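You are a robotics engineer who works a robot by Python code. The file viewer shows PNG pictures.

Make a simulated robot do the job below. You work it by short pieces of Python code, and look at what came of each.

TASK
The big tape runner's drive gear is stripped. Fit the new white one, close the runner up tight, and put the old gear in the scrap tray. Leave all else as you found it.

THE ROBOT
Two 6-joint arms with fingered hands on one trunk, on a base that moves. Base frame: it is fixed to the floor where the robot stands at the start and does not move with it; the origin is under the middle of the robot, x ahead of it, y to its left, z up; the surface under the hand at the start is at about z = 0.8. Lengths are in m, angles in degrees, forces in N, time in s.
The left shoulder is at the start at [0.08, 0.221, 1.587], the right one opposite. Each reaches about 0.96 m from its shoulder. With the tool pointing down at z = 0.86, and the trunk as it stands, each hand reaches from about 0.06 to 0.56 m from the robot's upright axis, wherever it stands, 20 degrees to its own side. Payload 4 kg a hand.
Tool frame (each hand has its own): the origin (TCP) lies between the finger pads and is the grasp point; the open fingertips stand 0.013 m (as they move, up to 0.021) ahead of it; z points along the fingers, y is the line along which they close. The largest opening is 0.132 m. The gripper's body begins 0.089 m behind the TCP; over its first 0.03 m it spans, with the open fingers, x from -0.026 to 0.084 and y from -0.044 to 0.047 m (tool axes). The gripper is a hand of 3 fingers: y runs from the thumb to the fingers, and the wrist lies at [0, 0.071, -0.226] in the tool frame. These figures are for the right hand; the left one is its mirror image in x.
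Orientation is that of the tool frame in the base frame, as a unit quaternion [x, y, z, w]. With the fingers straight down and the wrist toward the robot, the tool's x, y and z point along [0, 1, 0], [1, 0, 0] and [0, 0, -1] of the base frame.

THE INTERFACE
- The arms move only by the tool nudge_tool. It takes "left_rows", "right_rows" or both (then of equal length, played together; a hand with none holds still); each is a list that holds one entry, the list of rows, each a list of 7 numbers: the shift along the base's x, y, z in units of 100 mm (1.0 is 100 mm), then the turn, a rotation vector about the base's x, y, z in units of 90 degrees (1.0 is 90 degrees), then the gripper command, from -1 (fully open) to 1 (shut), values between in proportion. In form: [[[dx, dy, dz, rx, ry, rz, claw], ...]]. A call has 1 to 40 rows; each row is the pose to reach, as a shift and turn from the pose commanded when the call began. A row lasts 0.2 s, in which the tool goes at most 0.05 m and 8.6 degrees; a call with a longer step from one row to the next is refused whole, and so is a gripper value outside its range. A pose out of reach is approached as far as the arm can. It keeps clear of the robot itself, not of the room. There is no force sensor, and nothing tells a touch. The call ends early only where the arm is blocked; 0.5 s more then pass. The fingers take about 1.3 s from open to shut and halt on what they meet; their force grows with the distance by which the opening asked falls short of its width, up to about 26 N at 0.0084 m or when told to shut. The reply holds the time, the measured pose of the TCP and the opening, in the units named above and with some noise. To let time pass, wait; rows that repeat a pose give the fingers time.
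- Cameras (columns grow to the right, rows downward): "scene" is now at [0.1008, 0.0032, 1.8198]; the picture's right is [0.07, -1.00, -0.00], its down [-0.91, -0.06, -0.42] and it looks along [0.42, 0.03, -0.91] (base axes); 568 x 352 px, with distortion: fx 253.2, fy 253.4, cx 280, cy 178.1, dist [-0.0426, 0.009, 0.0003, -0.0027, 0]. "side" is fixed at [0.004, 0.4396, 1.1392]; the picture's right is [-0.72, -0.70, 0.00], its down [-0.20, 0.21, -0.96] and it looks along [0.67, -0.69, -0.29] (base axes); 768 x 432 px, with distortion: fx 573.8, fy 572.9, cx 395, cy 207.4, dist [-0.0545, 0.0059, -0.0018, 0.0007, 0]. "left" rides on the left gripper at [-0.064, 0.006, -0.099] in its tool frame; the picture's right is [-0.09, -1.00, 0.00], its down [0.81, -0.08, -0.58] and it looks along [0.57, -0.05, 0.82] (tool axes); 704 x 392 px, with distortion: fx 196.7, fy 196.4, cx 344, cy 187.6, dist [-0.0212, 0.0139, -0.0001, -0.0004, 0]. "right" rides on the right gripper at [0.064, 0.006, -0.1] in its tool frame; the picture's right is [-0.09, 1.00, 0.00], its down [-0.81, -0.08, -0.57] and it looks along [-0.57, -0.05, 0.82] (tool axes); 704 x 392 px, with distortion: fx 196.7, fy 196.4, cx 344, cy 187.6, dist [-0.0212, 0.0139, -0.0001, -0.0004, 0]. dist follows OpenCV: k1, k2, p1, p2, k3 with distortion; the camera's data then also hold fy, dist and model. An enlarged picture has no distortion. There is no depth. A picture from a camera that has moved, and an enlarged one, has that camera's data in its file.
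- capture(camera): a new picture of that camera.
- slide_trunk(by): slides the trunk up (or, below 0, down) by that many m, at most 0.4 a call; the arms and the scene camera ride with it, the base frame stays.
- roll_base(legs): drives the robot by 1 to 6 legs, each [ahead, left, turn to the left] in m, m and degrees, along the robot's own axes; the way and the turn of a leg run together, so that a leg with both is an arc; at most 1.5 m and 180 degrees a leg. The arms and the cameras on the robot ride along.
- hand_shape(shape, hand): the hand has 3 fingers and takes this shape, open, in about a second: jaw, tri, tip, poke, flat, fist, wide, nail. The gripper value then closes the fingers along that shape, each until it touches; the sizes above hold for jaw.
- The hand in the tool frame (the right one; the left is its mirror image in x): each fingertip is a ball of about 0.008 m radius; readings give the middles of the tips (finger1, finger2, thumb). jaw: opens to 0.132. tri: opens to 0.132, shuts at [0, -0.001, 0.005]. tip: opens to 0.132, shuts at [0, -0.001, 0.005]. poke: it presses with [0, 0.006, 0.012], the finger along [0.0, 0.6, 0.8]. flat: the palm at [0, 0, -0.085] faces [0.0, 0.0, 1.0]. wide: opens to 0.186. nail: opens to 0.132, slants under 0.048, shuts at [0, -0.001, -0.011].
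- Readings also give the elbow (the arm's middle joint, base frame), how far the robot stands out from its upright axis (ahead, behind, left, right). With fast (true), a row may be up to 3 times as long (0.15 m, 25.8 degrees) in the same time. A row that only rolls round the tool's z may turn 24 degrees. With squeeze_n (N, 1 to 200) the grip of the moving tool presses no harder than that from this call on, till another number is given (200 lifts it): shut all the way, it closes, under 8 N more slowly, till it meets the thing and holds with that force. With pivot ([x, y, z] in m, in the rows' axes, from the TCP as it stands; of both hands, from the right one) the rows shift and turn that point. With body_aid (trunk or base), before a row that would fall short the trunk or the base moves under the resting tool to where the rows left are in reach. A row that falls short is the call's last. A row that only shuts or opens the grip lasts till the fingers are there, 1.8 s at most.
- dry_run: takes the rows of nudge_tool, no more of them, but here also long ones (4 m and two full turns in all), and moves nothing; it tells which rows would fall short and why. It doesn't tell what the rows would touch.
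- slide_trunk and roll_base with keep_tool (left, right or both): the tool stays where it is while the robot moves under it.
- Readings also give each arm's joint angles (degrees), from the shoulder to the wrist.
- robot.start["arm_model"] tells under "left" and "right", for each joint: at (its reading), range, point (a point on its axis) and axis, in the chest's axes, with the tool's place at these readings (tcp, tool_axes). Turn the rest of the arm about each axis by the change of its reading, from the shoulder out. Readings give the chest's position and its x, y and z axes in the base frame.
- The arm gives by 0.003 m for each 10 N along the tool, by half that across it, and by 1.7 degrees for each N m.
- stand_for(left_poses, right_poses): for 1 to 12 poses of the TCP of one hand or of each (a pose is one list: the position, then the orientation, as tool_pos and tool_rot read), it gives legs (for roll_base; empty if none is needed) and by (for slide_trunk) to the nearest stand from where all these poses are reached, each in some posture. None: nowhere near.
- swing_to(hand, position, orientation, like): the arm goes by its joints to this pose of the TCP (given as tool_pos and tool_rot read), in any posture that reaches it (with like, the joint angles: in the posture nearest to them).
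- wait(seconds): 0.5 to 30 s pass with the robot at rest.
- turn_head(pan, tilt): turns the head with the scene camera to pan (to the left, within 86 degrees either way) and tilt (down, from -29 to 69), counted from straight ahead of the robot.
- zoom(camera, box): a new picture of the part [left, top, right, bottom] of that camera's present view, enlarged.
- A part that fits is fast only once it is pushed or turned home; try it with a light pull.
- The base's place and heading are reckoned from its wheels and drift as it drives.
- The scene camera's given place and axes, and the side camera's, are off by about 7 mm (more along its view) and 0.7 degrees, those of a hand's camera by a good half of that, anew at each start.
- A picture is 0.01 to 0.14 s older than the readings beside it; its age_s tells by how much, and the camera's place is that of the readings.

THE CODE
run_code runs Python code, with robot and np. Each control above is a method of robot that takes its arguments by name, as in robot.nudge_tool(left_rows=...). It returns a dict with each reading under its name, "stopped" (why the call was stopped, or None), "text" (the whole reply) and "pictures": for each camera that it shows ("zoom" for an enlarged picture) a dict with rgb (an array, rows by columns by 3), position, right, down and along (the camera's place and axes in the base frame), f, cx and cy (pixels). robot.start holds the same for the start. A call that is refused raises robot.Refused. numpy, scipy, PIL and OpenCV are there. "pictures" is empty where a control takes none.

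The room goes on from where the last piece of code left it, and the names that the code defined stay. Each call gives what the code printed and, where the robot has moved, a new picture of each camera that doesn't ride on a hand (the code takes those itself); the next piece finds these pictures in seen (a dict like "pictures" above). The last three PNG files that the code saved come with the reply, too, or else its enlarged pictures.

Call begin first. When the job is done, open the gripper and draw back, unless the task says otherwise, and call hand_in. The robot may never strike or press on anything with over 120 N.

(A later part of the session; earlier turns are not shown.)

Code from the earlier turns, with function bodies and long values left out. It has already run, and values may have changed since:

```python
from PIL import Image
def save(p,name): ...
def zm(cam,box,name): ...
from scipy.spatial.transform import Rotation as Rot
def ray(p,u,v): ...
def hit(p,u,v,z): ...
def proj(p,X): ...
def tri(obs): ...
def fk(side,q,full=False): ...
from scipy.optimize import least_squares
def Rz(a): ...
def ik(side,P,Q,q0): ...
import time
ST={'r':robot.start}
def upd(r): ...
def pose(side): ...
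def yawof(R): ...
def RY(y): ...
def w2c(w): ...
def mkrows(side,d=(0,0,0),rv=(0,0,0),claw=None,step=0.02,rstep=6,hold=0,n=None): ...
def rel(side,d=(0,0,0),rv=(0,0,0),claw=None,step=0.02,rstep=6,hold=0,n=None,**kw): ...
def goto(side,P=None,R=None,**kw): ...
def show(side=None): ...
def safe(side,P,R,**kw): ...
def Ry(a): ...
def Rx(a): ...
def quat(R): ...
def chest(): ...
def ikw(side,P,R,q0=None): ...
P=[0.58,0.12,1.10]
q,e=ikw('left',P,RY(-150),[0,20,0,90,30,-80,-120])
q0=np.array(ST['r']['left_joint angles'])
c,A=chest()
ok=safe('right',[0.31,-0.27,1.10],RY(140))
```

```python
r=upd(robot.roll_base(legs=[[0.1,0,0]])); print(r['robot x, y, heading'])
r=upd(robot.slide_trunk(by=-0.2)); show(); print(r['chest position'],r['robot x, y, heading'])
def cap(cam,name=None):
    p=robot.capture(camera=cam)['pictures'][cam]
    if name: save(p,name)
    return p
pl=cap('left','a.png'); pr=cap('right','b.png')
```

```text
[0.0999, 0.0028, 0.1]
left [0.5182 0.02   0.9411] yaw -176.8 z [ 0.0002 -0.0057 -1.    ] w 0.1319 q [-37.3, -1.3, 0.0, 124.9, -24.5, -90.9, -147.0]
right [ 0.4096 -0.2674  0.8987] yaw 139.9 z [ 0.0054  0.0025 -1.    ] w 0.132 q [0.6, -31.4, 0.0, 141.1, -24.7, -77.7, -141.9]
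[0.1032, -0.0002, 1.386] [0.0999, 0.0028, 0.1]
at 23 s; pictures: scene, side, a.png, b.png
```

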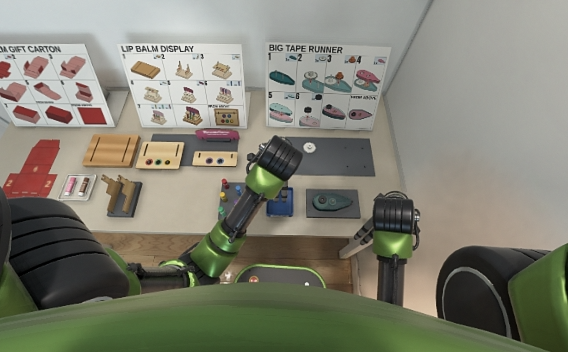

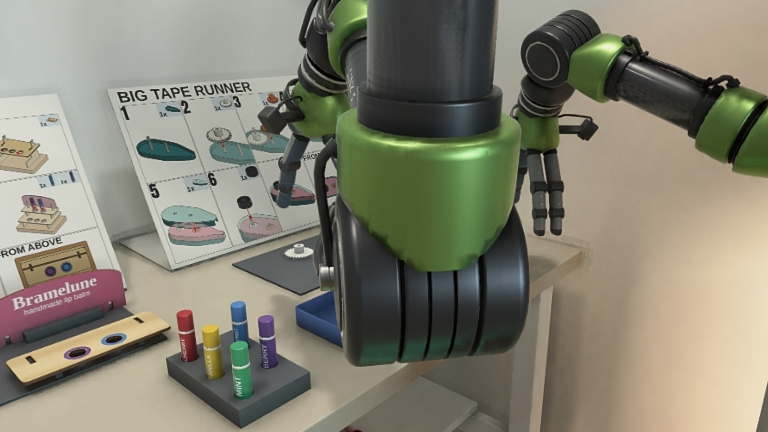

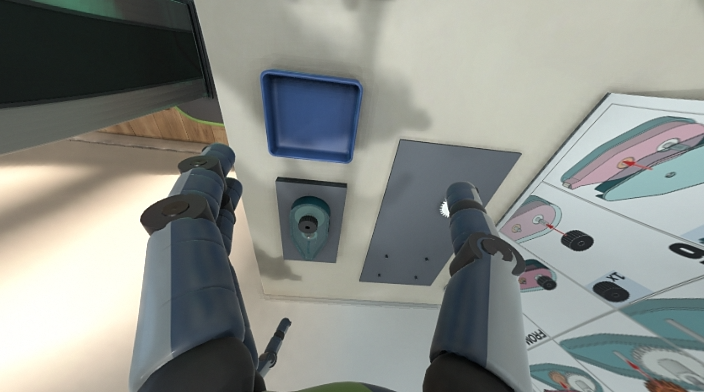

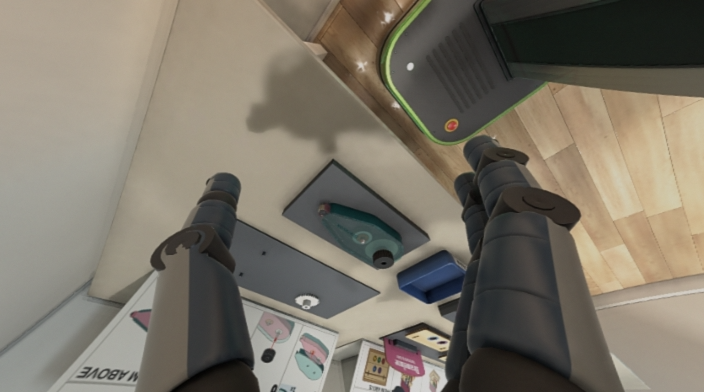

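```python
r=upd(robot.slide_trunk(by=0.09))
ok=safe('left',[0.62,0.20,1.05],RY(-160)); show('left'); print(ST['r']['left_elbow'])
ok=safe('right',[0.49,-0.16,0.92],RY(178)); show('right')
pr=cap('right','b.png')
```

```text
left [0.62   0.2027 1.0513] yaw -160.0 z [-0.0011 -0.0016 -1.    ] w 0.1319 q [-6.7, 5.9, 0.0, 120.5, -16.8, -89.6, -158.8]
[0.2582, 0.2111, 1.1091]
right [ 0.4918 -0.1589  0.9188] yaw 177.9 z [-0.0057 -0.0027 -1.    ] w 0.132 q [-15.2, -20.5, 0.0, 122.8, -12.4, -64.4, -161.2]
at 30 s; pictures: scene, side, b.png
```

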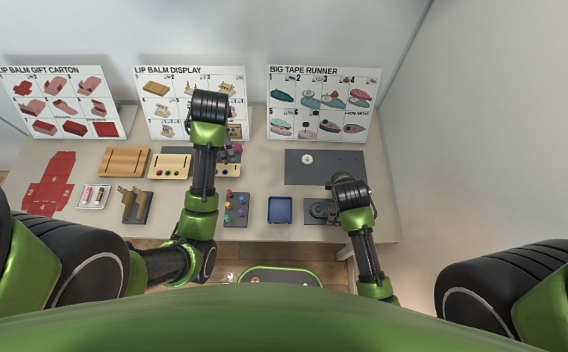

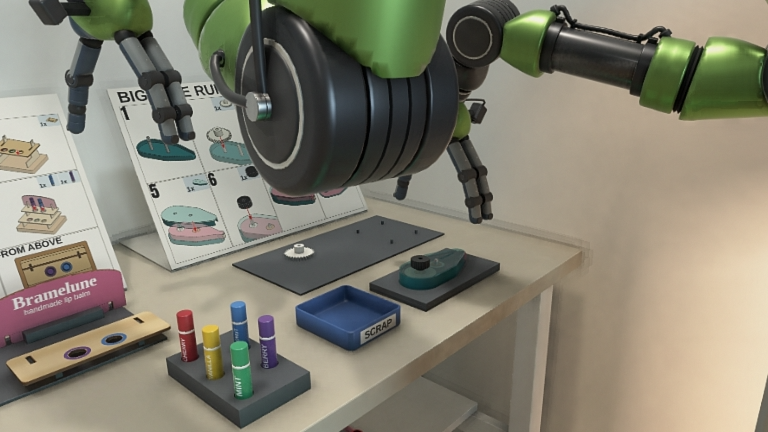

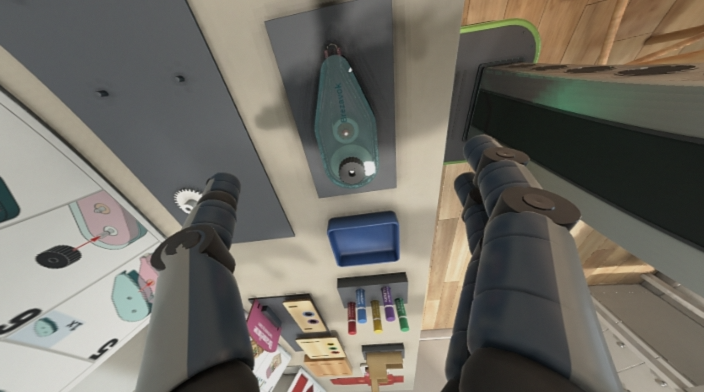

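```python
for i in range(6):
    r=upd(robot.wait(seconds=0.5)); print(r['right_tool_pos'],r['right_tool_rot'],r['right_joint angles'],r['chest position'])
for i in range(4):
    p=cap('right'); print(p['position'],p['along'],p['right'])
z1=zm('right',[270,30,420,200],'a.png'); print({k:v for k,v in z1.items() if k!='rgb'},z1['rgb'].shape)
z2=zm('right',[292,120,408,190],'b.png'); print({k:v for k,v in z2.items() if k!='rgb'},z2['rgb'].shape)
```

```text
[0.4918, -0.159, 0.919] [-0.694, 0.72, 0.001, -0.003] [-15.1, -20.6, 0.0, 122.8, -12.3, -64.3, -161.2] [0.1039, 0.0004, 1.4748]
[0.4917, -0.159, 0.919] [-0.694, 0.72, 0.001, -0.003] [-15.1, -20.6, 0.0, 122.8, -12.3, -64.3, -161.2] [0.1038, 0.0004, 1.4748]
[0.4917, -0.159, 0.919] [-0.694, 0.72, 0.001, -0.003] [-15.1, -20.6, 0.0, 122.8, -12.3, -64.3, -161.2] [0.1038, 0.0004, 1.4748]
[0.4917, -0.159, 0.919] [-0.694, 0.72, 0.001, -0.003] [-15.1, -20.6, 0.0, 122.8, -12.3, -64.3, -161.2] [0.1038, 0.0004, 1.4748]
[0.4917, -0.159, 0.919] [-0.694, 0.72, 0.001, -0.003] [-15.1, -20.6, 0.0, 122.8, -12.3, -64.3, -161.2] [0.1038, 0.0004, 1.4748]
[0.4917, -0.159, 0.919] [-0.694, 0.72, 0.001, -0.003] [-15.1, -20.6, 0.0, 122.8, -12.3, -64.3, -161.2] [0.1038, 0.0004, 1.4748]
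[ 0.4829 -0.2229  1.0175] [ 0.0694  0.5671 -0.8207] [-0.9913  0.1313  0.0069]
[ 0.4829 -0.2229  1.0175] [ 0.0694  0.5671 -0.8207] [-0.9913  0.1313  0.0069]
[ 0.4829 -0.2229  1.0175] [ 0.0694  0.5671 -0.8207] [-0.9913  0.1313  0.0069]
[ 0.4829 -0.2229  1.0175] [ 0.0694  0.5671 -0.8207] [-0.9913  0.1313  0.0069]
{'position': array([ 0.4829, -0.2229,  1.0175]), 'right': array([-0.9913,  0.1313,  0.0069]), 'down': array([0.1117, 0.8131, 0.5713]), 'along': array([ 0.0694,  0.5671, -0.8207]), 'f': 447.5, 'cx': 349.4, 'cy': 361.9, 'age_s': 0.051} (390, 704, 3)
{'position': array([ 0.4829, -0.2229,  1.0175]), 'right': array([-0.9913,  0.1313,  0.0069]), 'down': array([0.1117, 0.8131, 0.5713]), 'along': array([ 0.0694,  0.5671, -0.8207]), 'f': 1091.9, 'cx': 318.1, 'cy': 377.1, 'age_s': 0.051} (390, 704, 3)
at 33 s; pictures: scene, side, a.png, b.png
```

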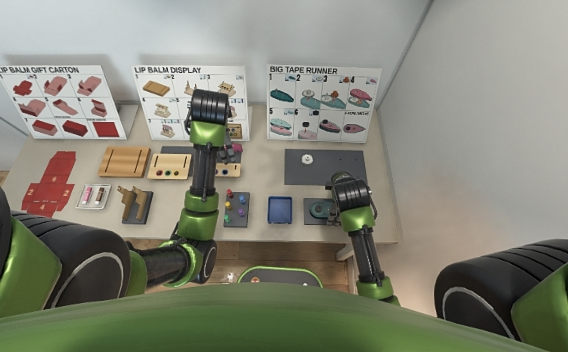

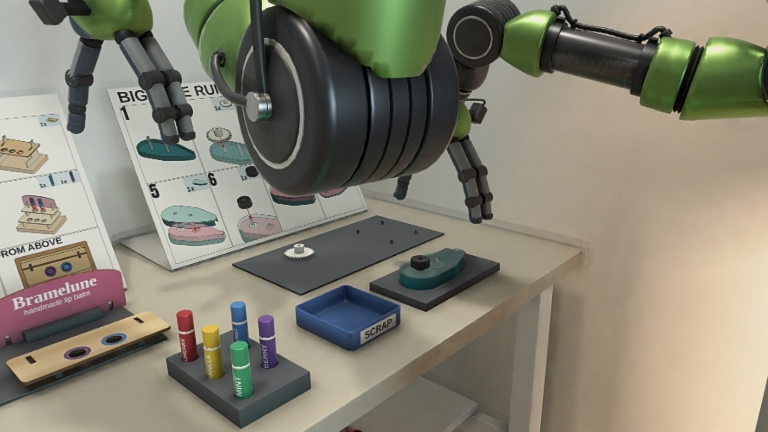

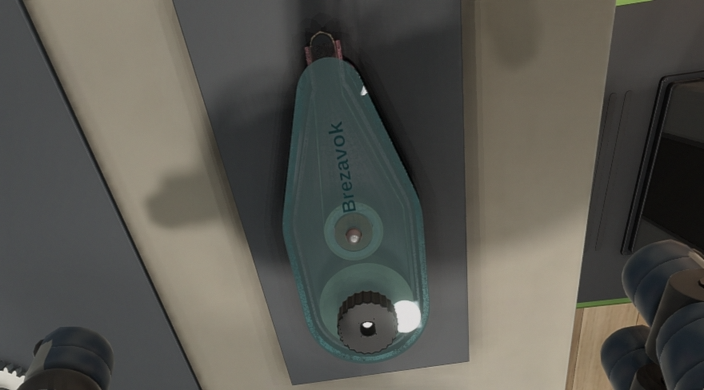

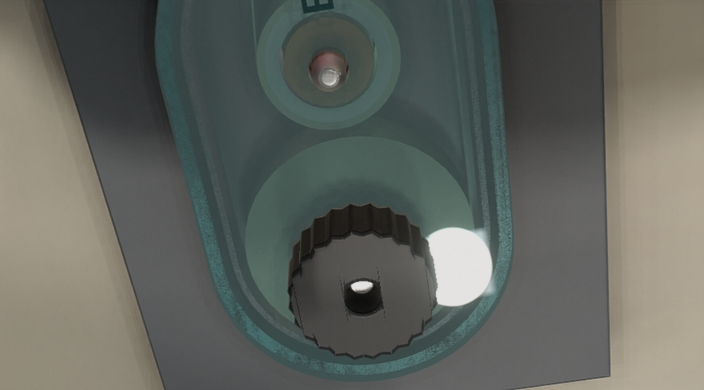

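```python
WH={'right':(704,392),'left':(704,392),'side':(768,432),'scene':(568,352)}
def zat(cam,X,mag=6.0,full=None,name=None):
    full=full or cap(cam); u,v=proj(full,X)[0]; W,H=WH[cam]; w=W/mag/2; h=H/mag/2
    u=np.clip(u,w,W-w); v=np.clip(v,h,H-h)
    p=robot.zoom(camera=cam,box=[float(u-w),float(v-h),float(u+w),float(v+h)])['pictures']['zoom']
    if name: save(p,name)
    return p
FE={'knob':[0.492,-0.1156,0.8379],'post2':[0.4931,-0.1517,0.8256],'hc1':[0.5391,-0.0634,0.8026],'hc2':[0.4382,-0.0669,0.8046],'hc3':[0.4482,-0.2473,0.8043],'hc4':[0.5476,-0.2433,0.8029]}
CAL=[]
def shoot():
    r=upd(robot.wait(seconds=0.5)); full=cap('right'); d={'full':full,'pose':pose('right'),'q':r['right_joint angles'],'z':{}}
    for k,X in FE.items():
        u,v=proj(full,X)[0]
        if 20<u<684 and 15<v<377: d['z'][k]=zat('right',X,5.5,full)
    CAL.append(d)
T=np.array([0.492,-0.135,0.83])
t0=time.time()
shoot()
for yaw,ax,ay,off in [(180,0,0,(0,0,0.045)),(150,0,0,(-0.01,0,0.05)),(120,0,0,(-0.01,0,0.05)),(95,0,0,(-0.01,0,0.05)),(110,0,-22,(-0.01,0,0.07)),(150,0,-22,(0.02,0,0.07)),(170,22,0,(0.02,0,0.07)),(165,-20,0,(-0.05,0,0.08)),(165,0,18,(0,0.02,0.08))]:
    R=Rx(ax)@Ry(ay)@RY(yaw); P=T-R@np.array(off)
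    if safe('right',P,R): 
        shoot(); p,Rm=pose('right'); print(yaw,ax,ay,(p-P)*1000,np.degrees(Rot.from_matrix(Rm@R.T).as_rotvec()))
print(time.time()-t0,len(CAL))
```

```text
180 0 0 [-0.9 -1.1  0.8] [ 0.2429 -0.2429 -0.081 ]
150 0 0 [ 0.     -0.8397  1.6   ] [-0.3968 -0.2291  0.1006]
120 0 0 [-3.8397  1.3     0.    ] [ 0.1403 -0.081   0.1285]
95 0 0 [ 2.1619  0.5716 -2.5   ] [ 0.1095  0.1195 -0.2997]
110 0 -22 [-0.3649 -0.9798  0.5173] [-0.0351  0.1154  0.1646]
150 0 -22 [ 1.7506 -0.2205  0.0511] [-0.0543  0.1548  0.116 ]
170 22 0 [ 0.127  -0.8395 -0.4812] [ 0.2826  0.1914 -0.0525]
165 -20 0 [-1.959   0.8221  2.5063] [ 0.0731 -0.2884  0.2803]
165 0 18 [ 2.2056  2.3764 -3.3148] [-0.0008  0.1301 -0.0536]
78.4416913986206 10
at 53 s; pictures: scene, side, 148_zoom.png, 149_zoom.png, 150_zoom.png
```

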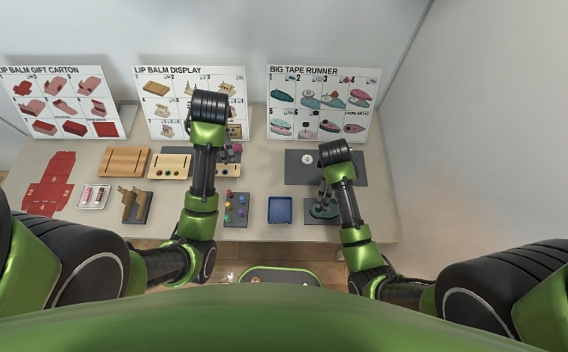

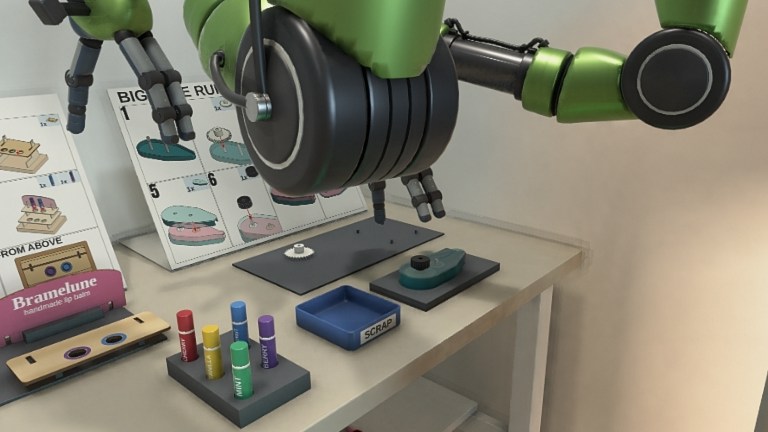

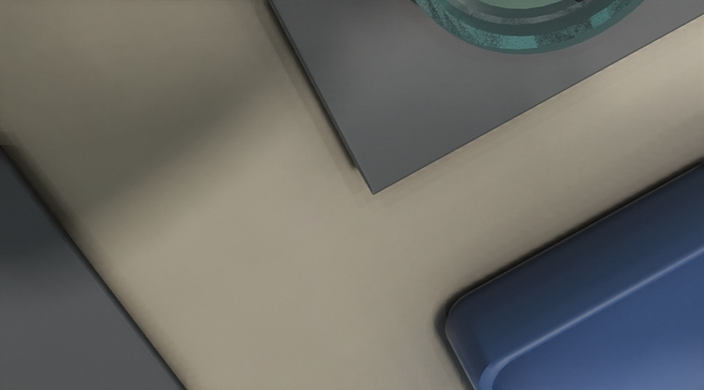

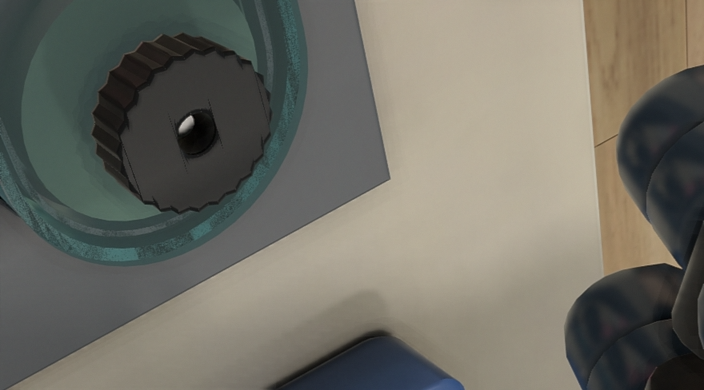

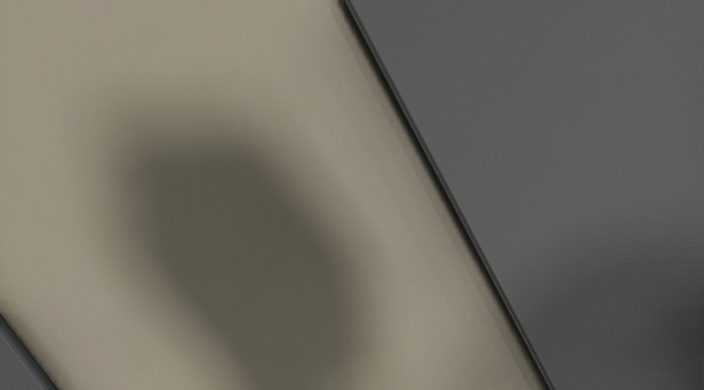

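```python
from PIL import ImageDraw
def crop(p,uv,half=60,sc=2,label=''):
    u0,v0=int(round(uv[0]))-half,int(round(uv[1]))-half
    im=Image.fromarray(np.asarray(p['rgb']).astype(np.uint8)).crop((u0,v0,u0+2*half,v0+2*half)).resize((2*half*sc,2*half*sc),Image.BICUBIC)
    d=ImageDraw.Draw(im); d.text((3,3),label,fill=(255,255,0))
    return im,(u0,v0)
def montage(ims,cols,name):
    w,h=ims[0].size; rows=(len(ims)+cols-1)//cols; M=Image.new('RGB',(w*cols,h*rows))
    for i,im in enumerate(ims): M.paste(im,((i%cols)*w,(i//cols)*h))
    M.save(name)
MO={}
for nm,keys in (('a.png',['knob','post2']),('b.png',['hc1','hc2']),('c.png',['hc3','hc4'])):
    ims=[]; MO[nm]=[]
    for k in keys:
        for i,d in enumerate(CAL):
            if k in d['z']:
                p=d['z'][k]; im,o=crop(p,proj(p,FE[k])[0],100,1,f'{k} {i}')
            else: im,o=Image.new('RGB',(200,200)),None
            ims.append(im); MO[nm].append((k,i,o))
    montage(ims,5,nm)
```

```text
at 53 s; pictures: a.png, b.png, c.png
```

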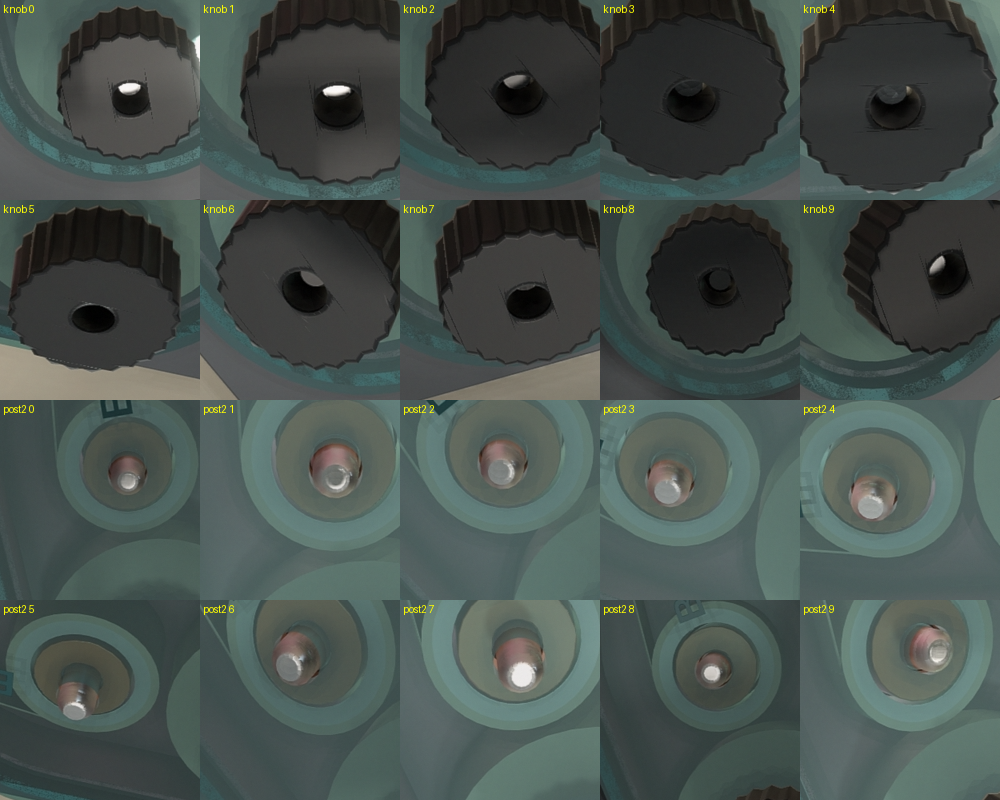

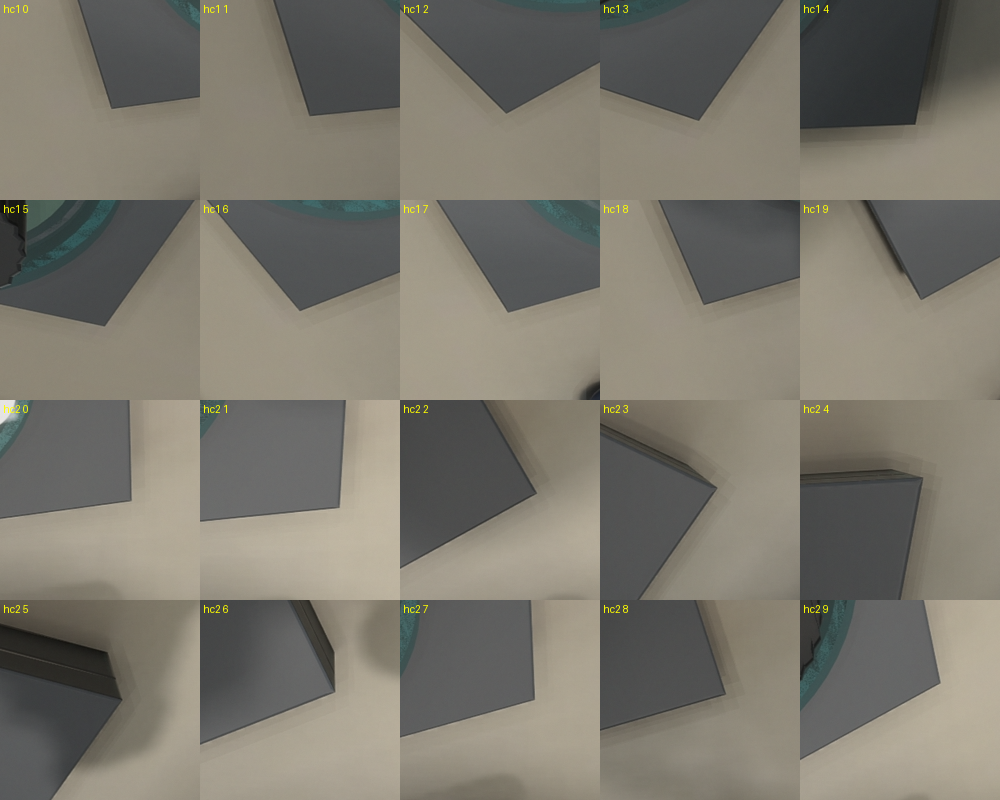

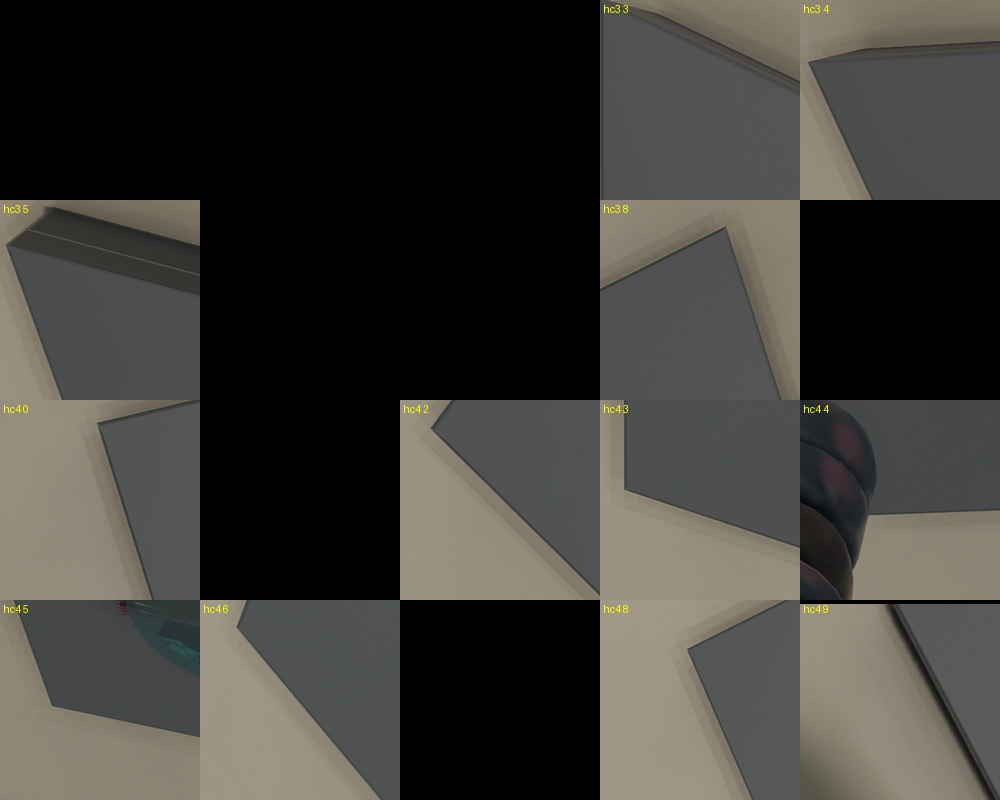

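```python
clk={'a.png':[(130,98),(338,105),(520,93),(691,101),(894,107),(94,318),(305,291),(528,301),(718,286),(948,272),(128,481),(337,478),(501,472),(667,490),(871,506),(74,712),(289,667),(521,675),(711,673),(939,652)],
'b.png':[(112,108),(310,115),(507,113),(699,120),(916,124),(105,326),(300,310),(508,312),(704,305),(921,299),(131,501),(339,507),(537,493),(717,488),(922,478),(122,700),(335,692),(535,699),(726,694),(940,683)],
'c.png':[None,None,None,None,(808,62),(7,245),None,None,(726,227),None,(98,423),None,(431,429),(625,490),None,(52,706),(237,627),None,(687,650),None]}
OBS=[]
for nm in clk:
    for j,(c,(k,i,o)) in enumerate(zip(clk[nm],MO[nm])):
        if c is None or o is None: continue
        OBS.append((k,i,c[0]-200*(j%5)+o[0],c[1]-200*(j//5)+o[1]))
def camRT(p): return np.array([p['right'],p['down'],p['along']],float).T,np.array(p['position'],float)
def corr(p,m,e=None):
    R,t=camRT(p); t=t+R@m[:3]; R=R@Rot.from_rotvec(m[3:6]).as_matrix()
    if e is not None: t=t+e[:3]; R=Rot.from_rotvec(e[3:6]).as_matrix()@R
    q=dict(p); q['position']=t; q['right'],q['down'],q['along']=R.T; return q
keys=list(FE)
def fit(sp,sr):
    def f(x):
        m=x[:6]; X=x[6:24].reshape(6,3); E=x[24:].reshape(-1,6); out=[]
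        for k,i,u,v in OBS:
            out+=list((proj(corr(CAL[i]['z'][k],m,E[i]),X[keys.index(k)])[0]-(u,v))/1.0)
        return np.r_[out,m[:3]/0.004,m[3:]/0.007,(E[:,:3]/sp).ravel(),(E[:,3:]/sr).ravel()]
    x0=np.r_[np.zeros(6),np.array([FE[k] for k in keys]).ravel(),np.zeros(6*len(CAL))]
    s=least_squares(f,x0,x_scale=0.001); n=2*len(OBS)
    C=np.linalg.inv(s.jac.T@s.jac)
    print('rms px',np.sqrt(np.mean(s.fun[:n]**2)),'mount mm',s.x[:3]*1000,'deg',np.degrees(s.x[3:6]),'sd',np.sqrt(np.diag(C))[:9]*1000)
    print(s.x[6:24].reshape(6,3)); E=s.x[24:].reshape(-1,6); print(np.round(np.c_[E[:,:3]*1000,np.degrees(E[:,3:])],2))
    return s
s1=fit(1e-5,1e-5); s2=fit(0.001,0.003)
for d in CAL:
    p,R=d['pose']; Rc,t=camRT(d['full']); print(R.T@(t-p),R.T@Rc[:,2],R.T@Rc[:,0])
```

```text
rms px 3.6573917685639095 mount mm [-1.8727 -1.4189  3.9806] deg [-0.1005 -0.1177 -0.3947] sd [0.2033 0.2115 0.2162 1.0357 1.0282 1.0685 0.084  0.0845 0.158 ]
[[ 0.4888 -0.1209  0.8447]
 [ 0.4904 -0.1578  0.8327]
 [ 0.537  -0.0679  0.8104]
 [ 0.4359 -0.0719  0.8099]
 [ 0.4439 -0.2548  0.8099]
 [ 0.5442 -0.2496  0.8119]]
[[ 0.01 -0.   -0.   -0.   -0.   -0.  ]
 [ 0.01 -0.01 -0.01 -0.   -0.   -0.  ]
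 [ 0.01  0.01  0.    0.   -0.    0.  ]
 [-0.02  0.02 -0.    0.    0.    0.  ]
 [ 0.   -0.02 -0.   -0.   -0.   -0.  ]
 [-0.   -0.01 -0.   -0.    0.   -0.  ]
 [ 0.   -0.01  0.   -0.   -0.   -0.  ]
 [-0.01  0.    0.    0.    0.    0.  ]
 [-0.    0.    0.    0.    0.   -0.  ]
 [ 0.    0.01  0.    0.   -0.   -0.  ]]
rms px 0.3608828486755173 mount mm [-1.128  -0.9703  3.5093] deg [ 0.0434 -0.1841 -0.364 ] sd [0.8033 1.0562 2.0301 2.6487 3.1935 3.5254 0.6894 0.717  1.3912]
[[ 0.4882 -0.1206  0.8447]
 [ 0.4898 -0.1575  0.8327]
 [ 0.5367 -0.0674  0.81  ]
 [ 0.4352 -0.0719  0.8104]
 [ 0.4431 -0.2545  0.8107]
 [ 0.5449 -0.2503  0.81  ]]
[[ 0.28 -0.22  0.53  0.01 -0.07  0.02]
 [ 0.32 -1.27  0.61  0.04 -0.01  0.04]
 [ 0.19  0.47 -0.32  0.05 -0.03 -0.02]
 [-0.73  0.84 -0.06  0.04  0.09  0.05]
 [ 0.01 -1.07 -0.91 -0.04  0.04  0.02]
 [ 0.41 -0.48 -0.65 -0.11  0.07  0.08]
 [ 0.13 -0.22  0.02  0.01 -0.01 -0.05]
 [-0.99  0.8  -0.16  0.02 -0.02 -0.06]
 [-0.03  0.43  0.41 -0.    0.03 -0.08]
 [ 0.4   0.71  0.53  0.05 -0.01 -0.04]]
[ 0.0647  0.0087 -0.0992] [-0.5734 -0.0549  0.8173] [-0.0931  0.9956  0.0016]
[ 0.0634  0.0066 -0.0983] [-0.5737 -0.0523  0.8175] [-0.0928  0.9957 -0.0014]
[ 0.0644  0.0068 -0.0974] [-0.5714 -0.0505  0.8192] [-0.0914  0.9958 -0.0023]
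[ 0.0623  0.0051 -0.0976] [-0.5724 -0.0547  0.8181] [-0.0928  0.9956  0.0017]
[ 0.0638  0.0073 -0.0993] [-0.5743 -0.0543  0.8169] [-0.0936  0.9956  0.0004]
[ 0.0654  0.0069 -0.1   ] [-0.5731 -0.0523  0.8177] [-0.093   0.9957 -0.0014]
[ 0.0643  0.0077 -0.0988] [-0.5743 -0.0523  0.8169] [-0.0906  0.9959  0.    ]
[ 0.0637  0.0062 -0.0979] [-0.5726 -0.0542  0.8179] [-0.0932  0.9957  0.0006]
[ 0.0642  0.0059 -0.0975] [-0.5733 -0.0534  0.8177] [-0.0934  0.9956 -0.0004]
[ 0.0659  0.0052 -0.0983] [-0.5727 -0.0517  0.818 ] [-0.0928  0.9957 -0.002 ]
at 53 s; pictures: none, as the robot has not moved
```

```python
plan=[(180,0,0,(0,0,0.045)),(150,0,0,(-0.01,0,0.05)),(120,0,0,(-0.01,0,0.05)),(95,0,0,(-0.01,0,0.05)),(110,0,-22,(-0.01,0,0.07)),(150,0,-22,(0.02,0,0.07)),(170,22,0,(0.02,0,0.07)),(165,-20,0,(-0.05,0,0.08)),(165,0,18,(0,0.02,0.08))]
cmds=[CAL[0]['pose']]
for k,(yaw,ax,ay,off) in enumerate(plan):
    R=Rx(ax)@Ry(ay)@RY(yaw); P=T-R@np.array(off); pm,Rm=CAL[k]['pose']
    cmds.append((cmds[-1][0]+P-pm,R@Rm.T@cmds[-1][1]))
s3=fit(0.003,0.01)
m=s3.x[:6]; E=s3.x[24:].reshape(-1,6)
true=[camRT(corr(d['full'],m,E[i])) for i,d in enumerate(CAL)]
def test(poses,name):
    def f(x):
        out=[]
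        for (p,R),(Rc,tc) in zip(poses,true):
            G=Rot.from_rotvec(x[9:12]).as_matrix()
            R2=G@R
            out+=list(((p-T)*(1+x[12])+T+x[6:9]+R2@x[:3]-tc)*1000)+list(np.degrees(Rot.from_matrix(R2@Rot.from_rotvec(x[3:6]).as_matrix()@Rc.T).as_rotvec())*3)
        return np.r_[out,x[6:9]*100]
    R0c=Rot.from_matrix(poses[0][1].T@true[0][0]).as_rotvec()
    s=least_squares(f,np.r_[0.064,0.006,-0.1,R0c,np.zeros(7)],x_scale=0.001)
    r=s.fun[:-3].reshape(-1,6)/[1,1,1,3,3,3]; print(name,s.x,'\n',np.round(r,2),r.std(0))
test([d['pose'] for d in CAL],'reading'); test(cmds,'cmd')
c,A=chest(); test([(A@fk('right',d['q'])[0]+c,A@fk('right',d['q'])[1]) for d in CAL],'fk')
```

```text
rms px 0.33115925661378287 mount mm [-0.7449 -0.2982  1.2412] deg [ 0.0612 -0.1602 -0.1831] sd [1.84   2.3348 3.4069 4.896  5.3497 5.4808 1.8828 1.9665 3.5099]
[[ 0.4877 -0.1201  0.8452]
 [ 0.4893 -0.1575  0.8329]
 [ 0.537  -0.0662  0.8099]
 [ 0.4343 -0.0707  0.8105]
 [ 0.4418 -0.2554  0.8107]
 [ 0.545  -0.2515  0.8095]]
[[ 0.13 -0.41  0.69  0.07 -0.17  0.03]
 [ 0.37 -1.25  0.22  0.14 -0.04  0.05]
 [ 0.07  0.41 -0.67  0.06 -0.08 -0.01]
 [-0.81  0.76 -0.28  0.01  0.16  0.07]
 [-0.16 -1.23 -1.08 -0.07  0.15  0.05]
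 [ 0.48 -0.55 -0.34 -0.18  0.21  0.08]
 [ 0.45  0.06  0.22 -0.   -0.01 -0.06]
 [-1.27  1.38 -0.17  0.02 -0.15 -0.17]
 [ 0.02  0.08  0.78 -0.    0.05 -0.05]
 [ 0.72  0.75  0.62  0.03 -0.05 -0.04]]
reading [ 0.0629  0.0057 -0.0967 -0.4573 -0.5103  1.5978 -0.0004 -0.0005 -0.0017
  0.0025  0.0024 -0.0053  0.0324] 
 [[ 1.6   0.29 -0.92 -0.01  0.23  0.  ]
 [-0.81  0.61 -0.98 -0.09 -0.08 -0.03]
 [ 0.18 -0.5   1.12 -0.02 -0.1  -0.06]
 [-1.41 -0.61  0.53  0.06 -0.06 -0.06]
 [ 0.38  0.   -0.3   0.06  0.11  0.01]
 [ 0.79  0.55 -0.31 -0.04 -0.11 -0.17]
 [ 0.37  0.45  0.1  -0.12  0.07 -0.13]
 [ 0.41 -1.77  0.76  0.08  0.03  0.13]
 [-1.07 -0.24  0.55  0.02  0.04  0.13]
 [-0.44  1.21 -0.53  0.12 -0.1   0.07]] [0.8746 0.7896 0.6844 0.0718 0.1061 0.0966]
cmd [ 0.0653  0.0055 -0.0963 -0.4544 -0.523   1.5995 -0.0024  0.0007 -0.0009
  0.      0.0076  0.0012  0.0342] 
 [[ 0.56 -0.81 -0.17  0.16  0.02  0.05]
 [-0.32  1.11 -0.85 -0.15 -0.03  0.1 ]
 [-0.25 -0.03 -0.47  0.19  0.17 -0.03]
 [ 0.68 -0.79 -0.87  0.06  0.12 -0.15]
 [-0.82 -0.17  0.73 -0.11  0.13  0.21]
 [ 0.35  0.78 -0.48 -0.04 -0.21 -0.1 ]
 [-0.45  0.21  0.17  0.17 -0.08 -0.09]
 [ 0.24 -0.34  0.9   0.06  0.01  0.  ]
 [ 0.8   0.47 -0.23 -0.1   0.04  0.07]
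 [-0.76 -0.45  1.28 -0.17 -0.06  0.02]] [0.5681 0.6117 0.7088 0.1315 0.1072 0.103 ]
fk [ 0.0636  0.0051 -0.0968 -0.4554 -0.5112  1.6014  0.0025  0.0001 -0.0023
  0.0037  0.0053 -0.0017  0.0305] 
 [[ 0.26  0.   -0.33 -0.    0.18 -0.06]
 [ 0.15  0.08 -0.02 -0.02 -0.01 -0.03]
 [ 0.33  0.02  0.09 -0.04 -0.04  0.06]
 [-0.32 -0.14  0.21 -0.02  0.   -0.08]
 [ 0.14 -0.17  0.16  0.08  0.01  0.05]
 [-0.19  0.2  -0.1  -0.03 -0.1  -0.12]
 [ 0.05  0.41  0.   -0.11 -0.01 -0.07]
 [ 0.15 -0.32  0.24  0.02  0.05  0.06]
 [-0.4  -0.43 -0.27  0.06 -0.05  0.04]
 [-0.19  0.35  0.04  0.04 -0.04  0.12]] [0.2402 0.2593 0.1793 0.0521 0.0707 0.0738]
at 53 s; pictures: none, as the robot has not moved
```

```python
CH=chest(); print(CH, ST['r']['trunk travel left (down, up)'])
def fkw(side,q=None):
    q=ST['r'][side+'_joint angles'] if q is None else q
    p,R=fk(side,q); M=CH[1]@R; U,_,V=np.linalg.svd(M)
    return CH[1]@p+CH[0],U@V
def campose(p,tp,mt,e=None):
    P,R=tp
    t=P+R@mt[:3]; Rc=R@Rot.from_rotvec(mt[3:6]).as_matrix()
    if e is not None: t=t+e[:3]; Rc=Rot.from_rotvec(e[3:6]).as_matrix()@Rc
    q=dict(p); q['position']=t; q['right'],q['down'],q['along']=Rc.T; return q
Rn=np.array([[-0.093,0.9957,0],[0,0,0],[-0.5732,-0.0535,0.8177]]); Rn[1]=np.cross(Rn[2],Rn[0])
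mt0=np.r_[0.064,0.0063,-0.0995,Rot.from_matrix(Rn.T).as_rotvec()]
TP=[fkw('right',d['q']) for d in CAL]
def f(x):
    X=x[6:24].reshape(6,3); E=x[24:].reshape(-1,6); out=[]
    for k,i,u,v in OBS:
        out+=list((proj(campose(CAL[i]['z'][k],TP[i],x[:6],E[i]),X[keys.index(k)])[0]-(u,v))/0.7)
    return np.r_[out,(x[:3]-mt0[:3])/0.004,(x[3:6]-mt0[3:])/0.007,(E[:,:3]/0.00025).ravel(),(E[:,3:]/0.0009).ravel()]
s=least_squares(f,np.r_[mt0,s2.x[6:24],np.zeros(60)],x_scale=0.001)
C=np.linalg.inv(s.jac.T@s.jac)
print(np.sqrt(np.mean(s.fun[:2*len(OBS)]**2))*.7,s.x[:6],s.x[:6]-mt0,np.sqrt(np.diag(C))[:9]*1000); XF=dict(zip(keys,s.x[6:24].reshape(6,3))); print(XF)
E=s.x[24:].reshape(-1,6); print(np.round(np.c_[E[:,:3]*1000,np.degrees(E[:,3:])],2))
MT={'right':s.x[:6].copy()}
for i,d in enumerate(CAL): print((TP[i][0]-d['pose'][0])*1000,np.degrees(Rot.from_matrix(TP[i][1]@d['pose'][1].T).as_rotvec()))
print(np.linalg.norm(XF['hc1']-XF['hc2']),np.linalg.norm(XF['hc1']-XF['hc4']),XF['post2']-XF['knob'])
```

```text
(array([0.1047, 0.0001, 1.4746]), array([[ 1.    , -0.0009,  0.0021],
       [ 0.0009,  1.    ,  0.0001],
       [-0.0021, -0.0001,  1.    ]])) [-0.729, 0.111]
0.399254157360744 [ 0.062   0.0049 -0.0939 -0.4576 -0.5122  1.6012] [-0.002  -0.0014  0.0056  0.0058 -0.0035 -0.005 ] [0.4087 0.3043 0.648  1.5124 1.4525 2.1488 0.1991 0.2045 0.4039]
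{'knob': array([ 0.4856, -0.1208,  0.8472]), 'post2': array([ 0.4872, -0.157 ,  0.8354]), 'hc1': array([ 0.5333, -0.0687,  0.8134]), 'hc2': array([ 0.4339, -0.0732,  0.8134]), 'hc3': array([ 0.4415, -0.2521,  0.8137]), 'hc4': array([ 0.5411, -0.2479,  0.8138])}
[[ 0.1   0.07  0.19  0.02 -0.04  0.03]
 [-0.08 -0.06  0.07  0.01  0.01  0.03]
 [-0.24 -0.04  0.01  0.01  0.04 -0.04]
 [ 0.25  0.11 -0.1   0.   -0.02  0.04]
 [-0.05 -0.11 -0.1  -0.02  0.02 -0.04]
 [ 0.05 -0.01 -0.19 -0.01  0.02  0.03]
 [-0.09 -0.1   0.03  0.01  0.    0.  ]
 [-0.03  0.21 -0.04  0.01 -0.01 -0.01]
 [ 0.08  0.09  0.11 -0.   -0.01 -0.02]
 [ 0.02 -0.16  0.03 -0.02  0.01 -0.01]]
[-4.8131 -0.0064  1.3489] [-0.0066 -0.1799 -0.0529]
[-2.8713 -0.1179  1.6857] [ 0.0595 -0.0638  0.0088]
[-3.1869  1.128  -0.3797] [-0.0279 -0.1018  0.1207]
[-1.5551  0.8983  0.2698] [-0.0962 -0.1283 -0.0137]
[-2.0823  0.2697  1.2329] [-0.008  -0.322   0.0478]
[-3.3519  0.279   1.0889] [-0.0883 -0.1958  0.0617]
[-3.3896  0.6812  0.6028] [-0.0809 -0.2398  0.0747]
[-3.665   1.6621  0.5103] [-0.0663 -0.2092 -0.0756]
[-2.6083  0.2198 -0.3443] [ 0.0301 -0.1621 -0.1105]
[-3.2282 -0.492   1.4037] [-0.0179 -0.088   0.0264]
0.09957272896987378 0.1793556442976887 [ 0.0016 -0.0363 -0.0118]
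at 53 s; pictures: none, as the robot has not moved
```

```python
rawpose=pose
def pose(side): return fkw(side)
def fix(cam,p):
    if cam in MT: return campose(p,fkw(cam),MT[cam])
    if cam=='side' and 'SM' in globals(): return corr(p,SM)
    return p
def cap(cam,name=None):
    p=fix(cam,robot.capture(camera=cam)['pictures'][cam])
    if name: save(p,name)
    return p
def zat(cam,X,mag=6.0,full=None,name=None):
    full=full or cap(cam); u,v=proj(full,X)[0]; W,H=WH[cam]; w=W/mag/2; h=H/mag/2
    u=np.clip(u,w,W-w); v=np.clip(v,h,H-h)
    p=fix(cam,robot.zoom(camera=cam,box=[float(u-w),float(v-h),float(u+w),float(v+h)])['pictures']['zoom'])
    if name: save(p,name)
    return p
def settle():
    return upd(robot.wait(seconds=0.5))
safe('right',[0.68,-0.19,0.89],RY(165)); settle(); show('right')
g1=zat('right',[0.71,-0.078,0.81],5,name='a.png'); g2=zat('right',[0.68,-0.24,0.805],1.5,name='b.png')
sz=zat('side',[0.49,-0.155,0.82],6,name='c.png')
```

```text
right [ 0.679  -0.192   0.8941] yaw 164.8 z [ 0.0054  0.0004 -1.    ] w 0.132 q [-6.1, 7.8, 0.0, 90.2, -15.5, -60.7, -155.6]
at 56 s; pictures: scene, side, a.png, b.png, c.png
```

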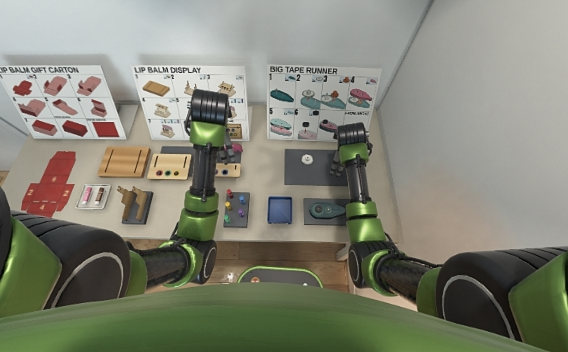

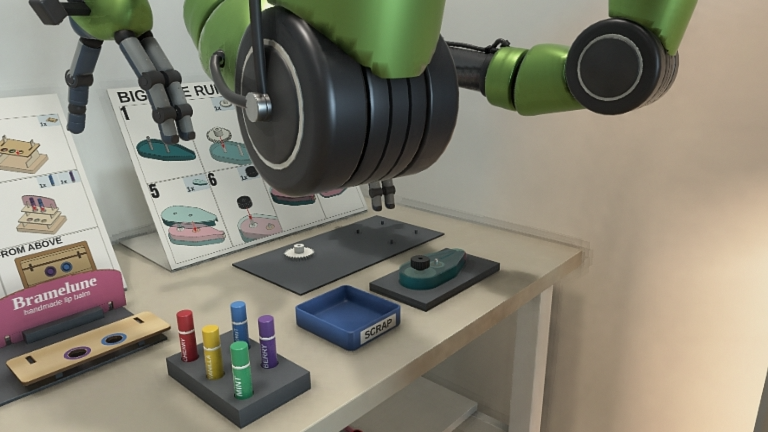

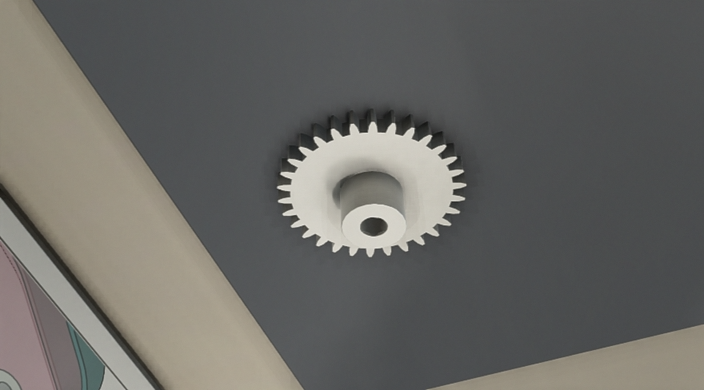

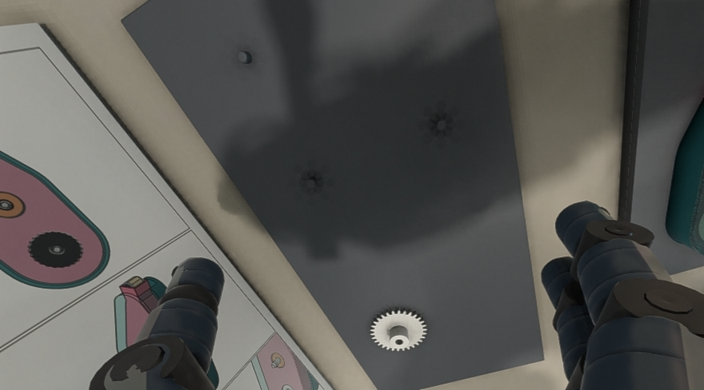

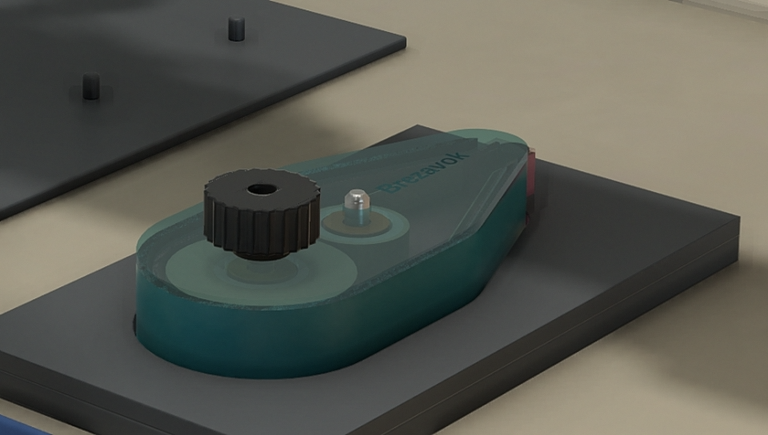

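```python
safe('right',[0.70,-0.09,0.88],RY(125)); settle(); show('right')
g3=zat('right',[0.71,-0.078,0.81],5,name='a.png')
safe('right',[0.68,-0.15,0.97],RY(150)); settle()
sg=zat('side',[0.71,-0.078,0.81],6,name='b.png')
sh=zat('side',[0.49,-0.15,0.81],4.5,name='c.png')
```

```text
right [ 0.6994 -0.0899  0.8797] yaw 125.2 z [-0.0002  0.0026 -1.    ] w 0.132 q [-21.3, 21.4, 0.0, 69.1, -38.9, -81.6, -101.0]
at 61 s; pictures: scene, side, a.png, b.png, c.png
```

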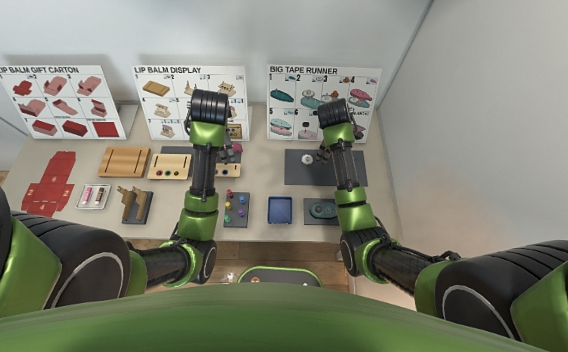

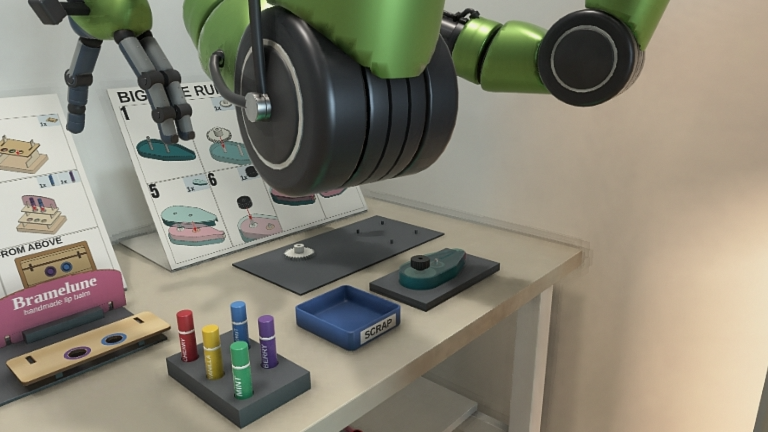

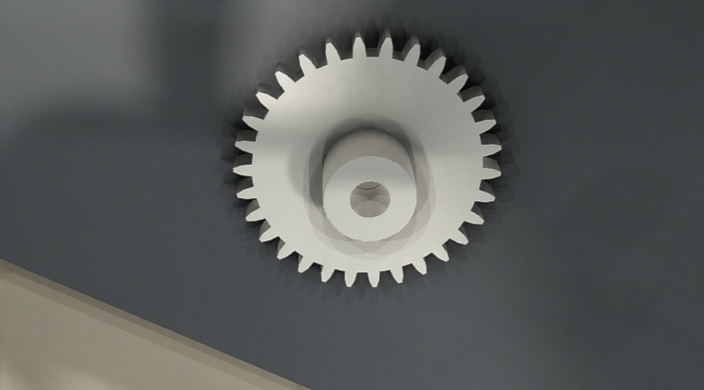

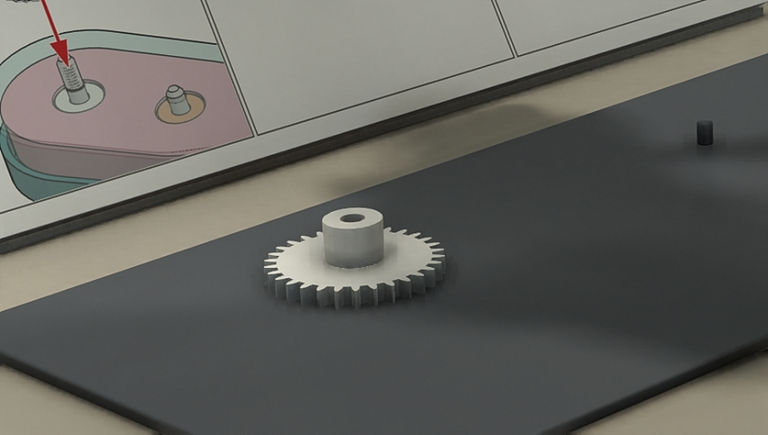

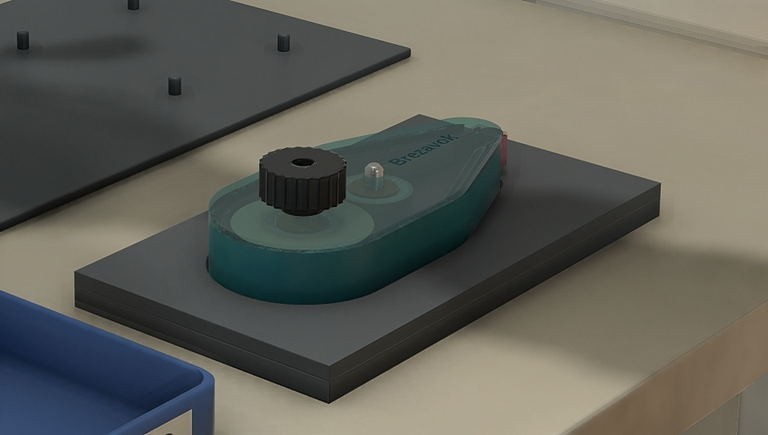

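```python
G,e=tri([(g1,374,226),(g3,370,199)]); print('gear top',G,e)
so=[(sh,XF['hc1'],75,272),(sh,XF['hc2'],330,367),(sh,XF['hc3'],661,183),(sh,XF['hc4'],420,114.5),(sh,XF['knob'],302.5,161.5),(sh,XF['post2'],374,164.5),(sz,XF['knob'],262,189),(sz,XF['post2'],357,191.5),(sz,XF['hc3'],740,216),(sz,XF['hc4'],417,124.5)]
def f(m):
    out=[]
    for p,X,u,v in so: out+=list(proj(corr(p,m),X)[0]-(u,v))
    out+=list((proj(corr(sg,m),G)[0]-(352.5,217.5))/3)
    return np.r_[out,m[:3]/0.008,m[3:]/0.012]
s=least_squares(f,np.zeros(6),x_scale=0.001); print(s.x,np.round(s.fun,1)); SM=s.x.copy()
sh,sz,sg=[corr(p,SM) for p in (sh,sz,sg)]
print('gear top',tri([(g1,374,226),(g3,370,199),(sg,352.5,217.5)]))
def circ(c,r,n=72):
    a=np.linspace(0,2*np.pi,n); return np.array(c)+np.c_[r*np.cos(a),r*np.sin(a),0*a]
def over(p,curves,name,sc=1,box=None):
    im=Image.fromarray(np.asarray(p['rgb']).astype(np.uint8)); o=np.zeros(2)
    if box: im=im.crop(box); o=np.array(box[:2])
    im=im.resize((int(im.width*sc),int(im.height*sc)),Image.BICUBIC); d=ImageDraw.Draw(im)
    cols=[(255,0,0),(255,255,0),(0,255,0),(0,200,255),(255,0,255),(255,128,0)]
    for i,c in enumerate(curves):
        uv=(proj(p,c)-o+0.5)*sc-0.5
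        if len(uv)==1:
            u,v=uv[0]; d.line([u-5,v,u+5,v],fill=cols[i%6]); d.line([u,v-5,u,v+5],fill=cols[i%6])
        else:
            for u,v in uv: d.ellipse([u-.6,v-.6,u+.6,v+.6],fill=cols[i%6])
    if name: im.save(name)
    return im
def zon(p,u,v,xy):
    o,d=ray(p,u,v); t=np.dot(np.array(xy[:2])-o[:2],d[:2])/np.dot(d[:2],d[:2]); return (o+t*d)
print('hub d',np.linalg.norm(hit(g3,323,198,G[2])-hit(g3,417,198,G[2])),'hole d',np.linalg.norm(hit(g3,350,199,G[2])-hit(g3,390,199,G[2])))
print('gear disc top',zon(sg,354,257,G),'table under holder',zon(sh,330,403,XF['hc2']))
print('knob d',np.linalg.norm(hit(sz,203,189,.8472)-hit(sz,321,189,.8472)),'knob bottom',zon(sz,262,231,XF['knob']), 'gear od',np.linalg.norm(hit(sg,263,259,.809)-hit(sg,446,259,.809)))
```

```text
gear top [ 0.7043 -0.0784  0.8227] [0.28, 0.28]
[ 0.0036 -0.0012  0.004   0.0087  0.0089  0.0077] [-0.9 -0.2 -0.8 -1.4 -0.2 -0.5 -0.8 -0.6  0.7  1.   0.2  0.4  0.5  0.3
  0.4  0.9  0.  -0.   0.5 -0.2 -0.4 -0.   0.5 -0.2  0.5  0.7  0.7  0.6]
gear top (array([ 0.7042, -0.0785,  0.8228]), [0.36, 0.22, 0.19])
hub d 0.01589234606441099 hole d 0.00676707049476834
gear disc top [ 0.7042 -0.0785  0.8115] table under holder [ 0.4336 -0.0734  0.8017]
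knob d 0.02703534375698975 knob bottom [ 0.4856 -0.1208  0.8369] gear od 0.04919056405705677
at 61 s; pictures: none, as the robot has not moved
```

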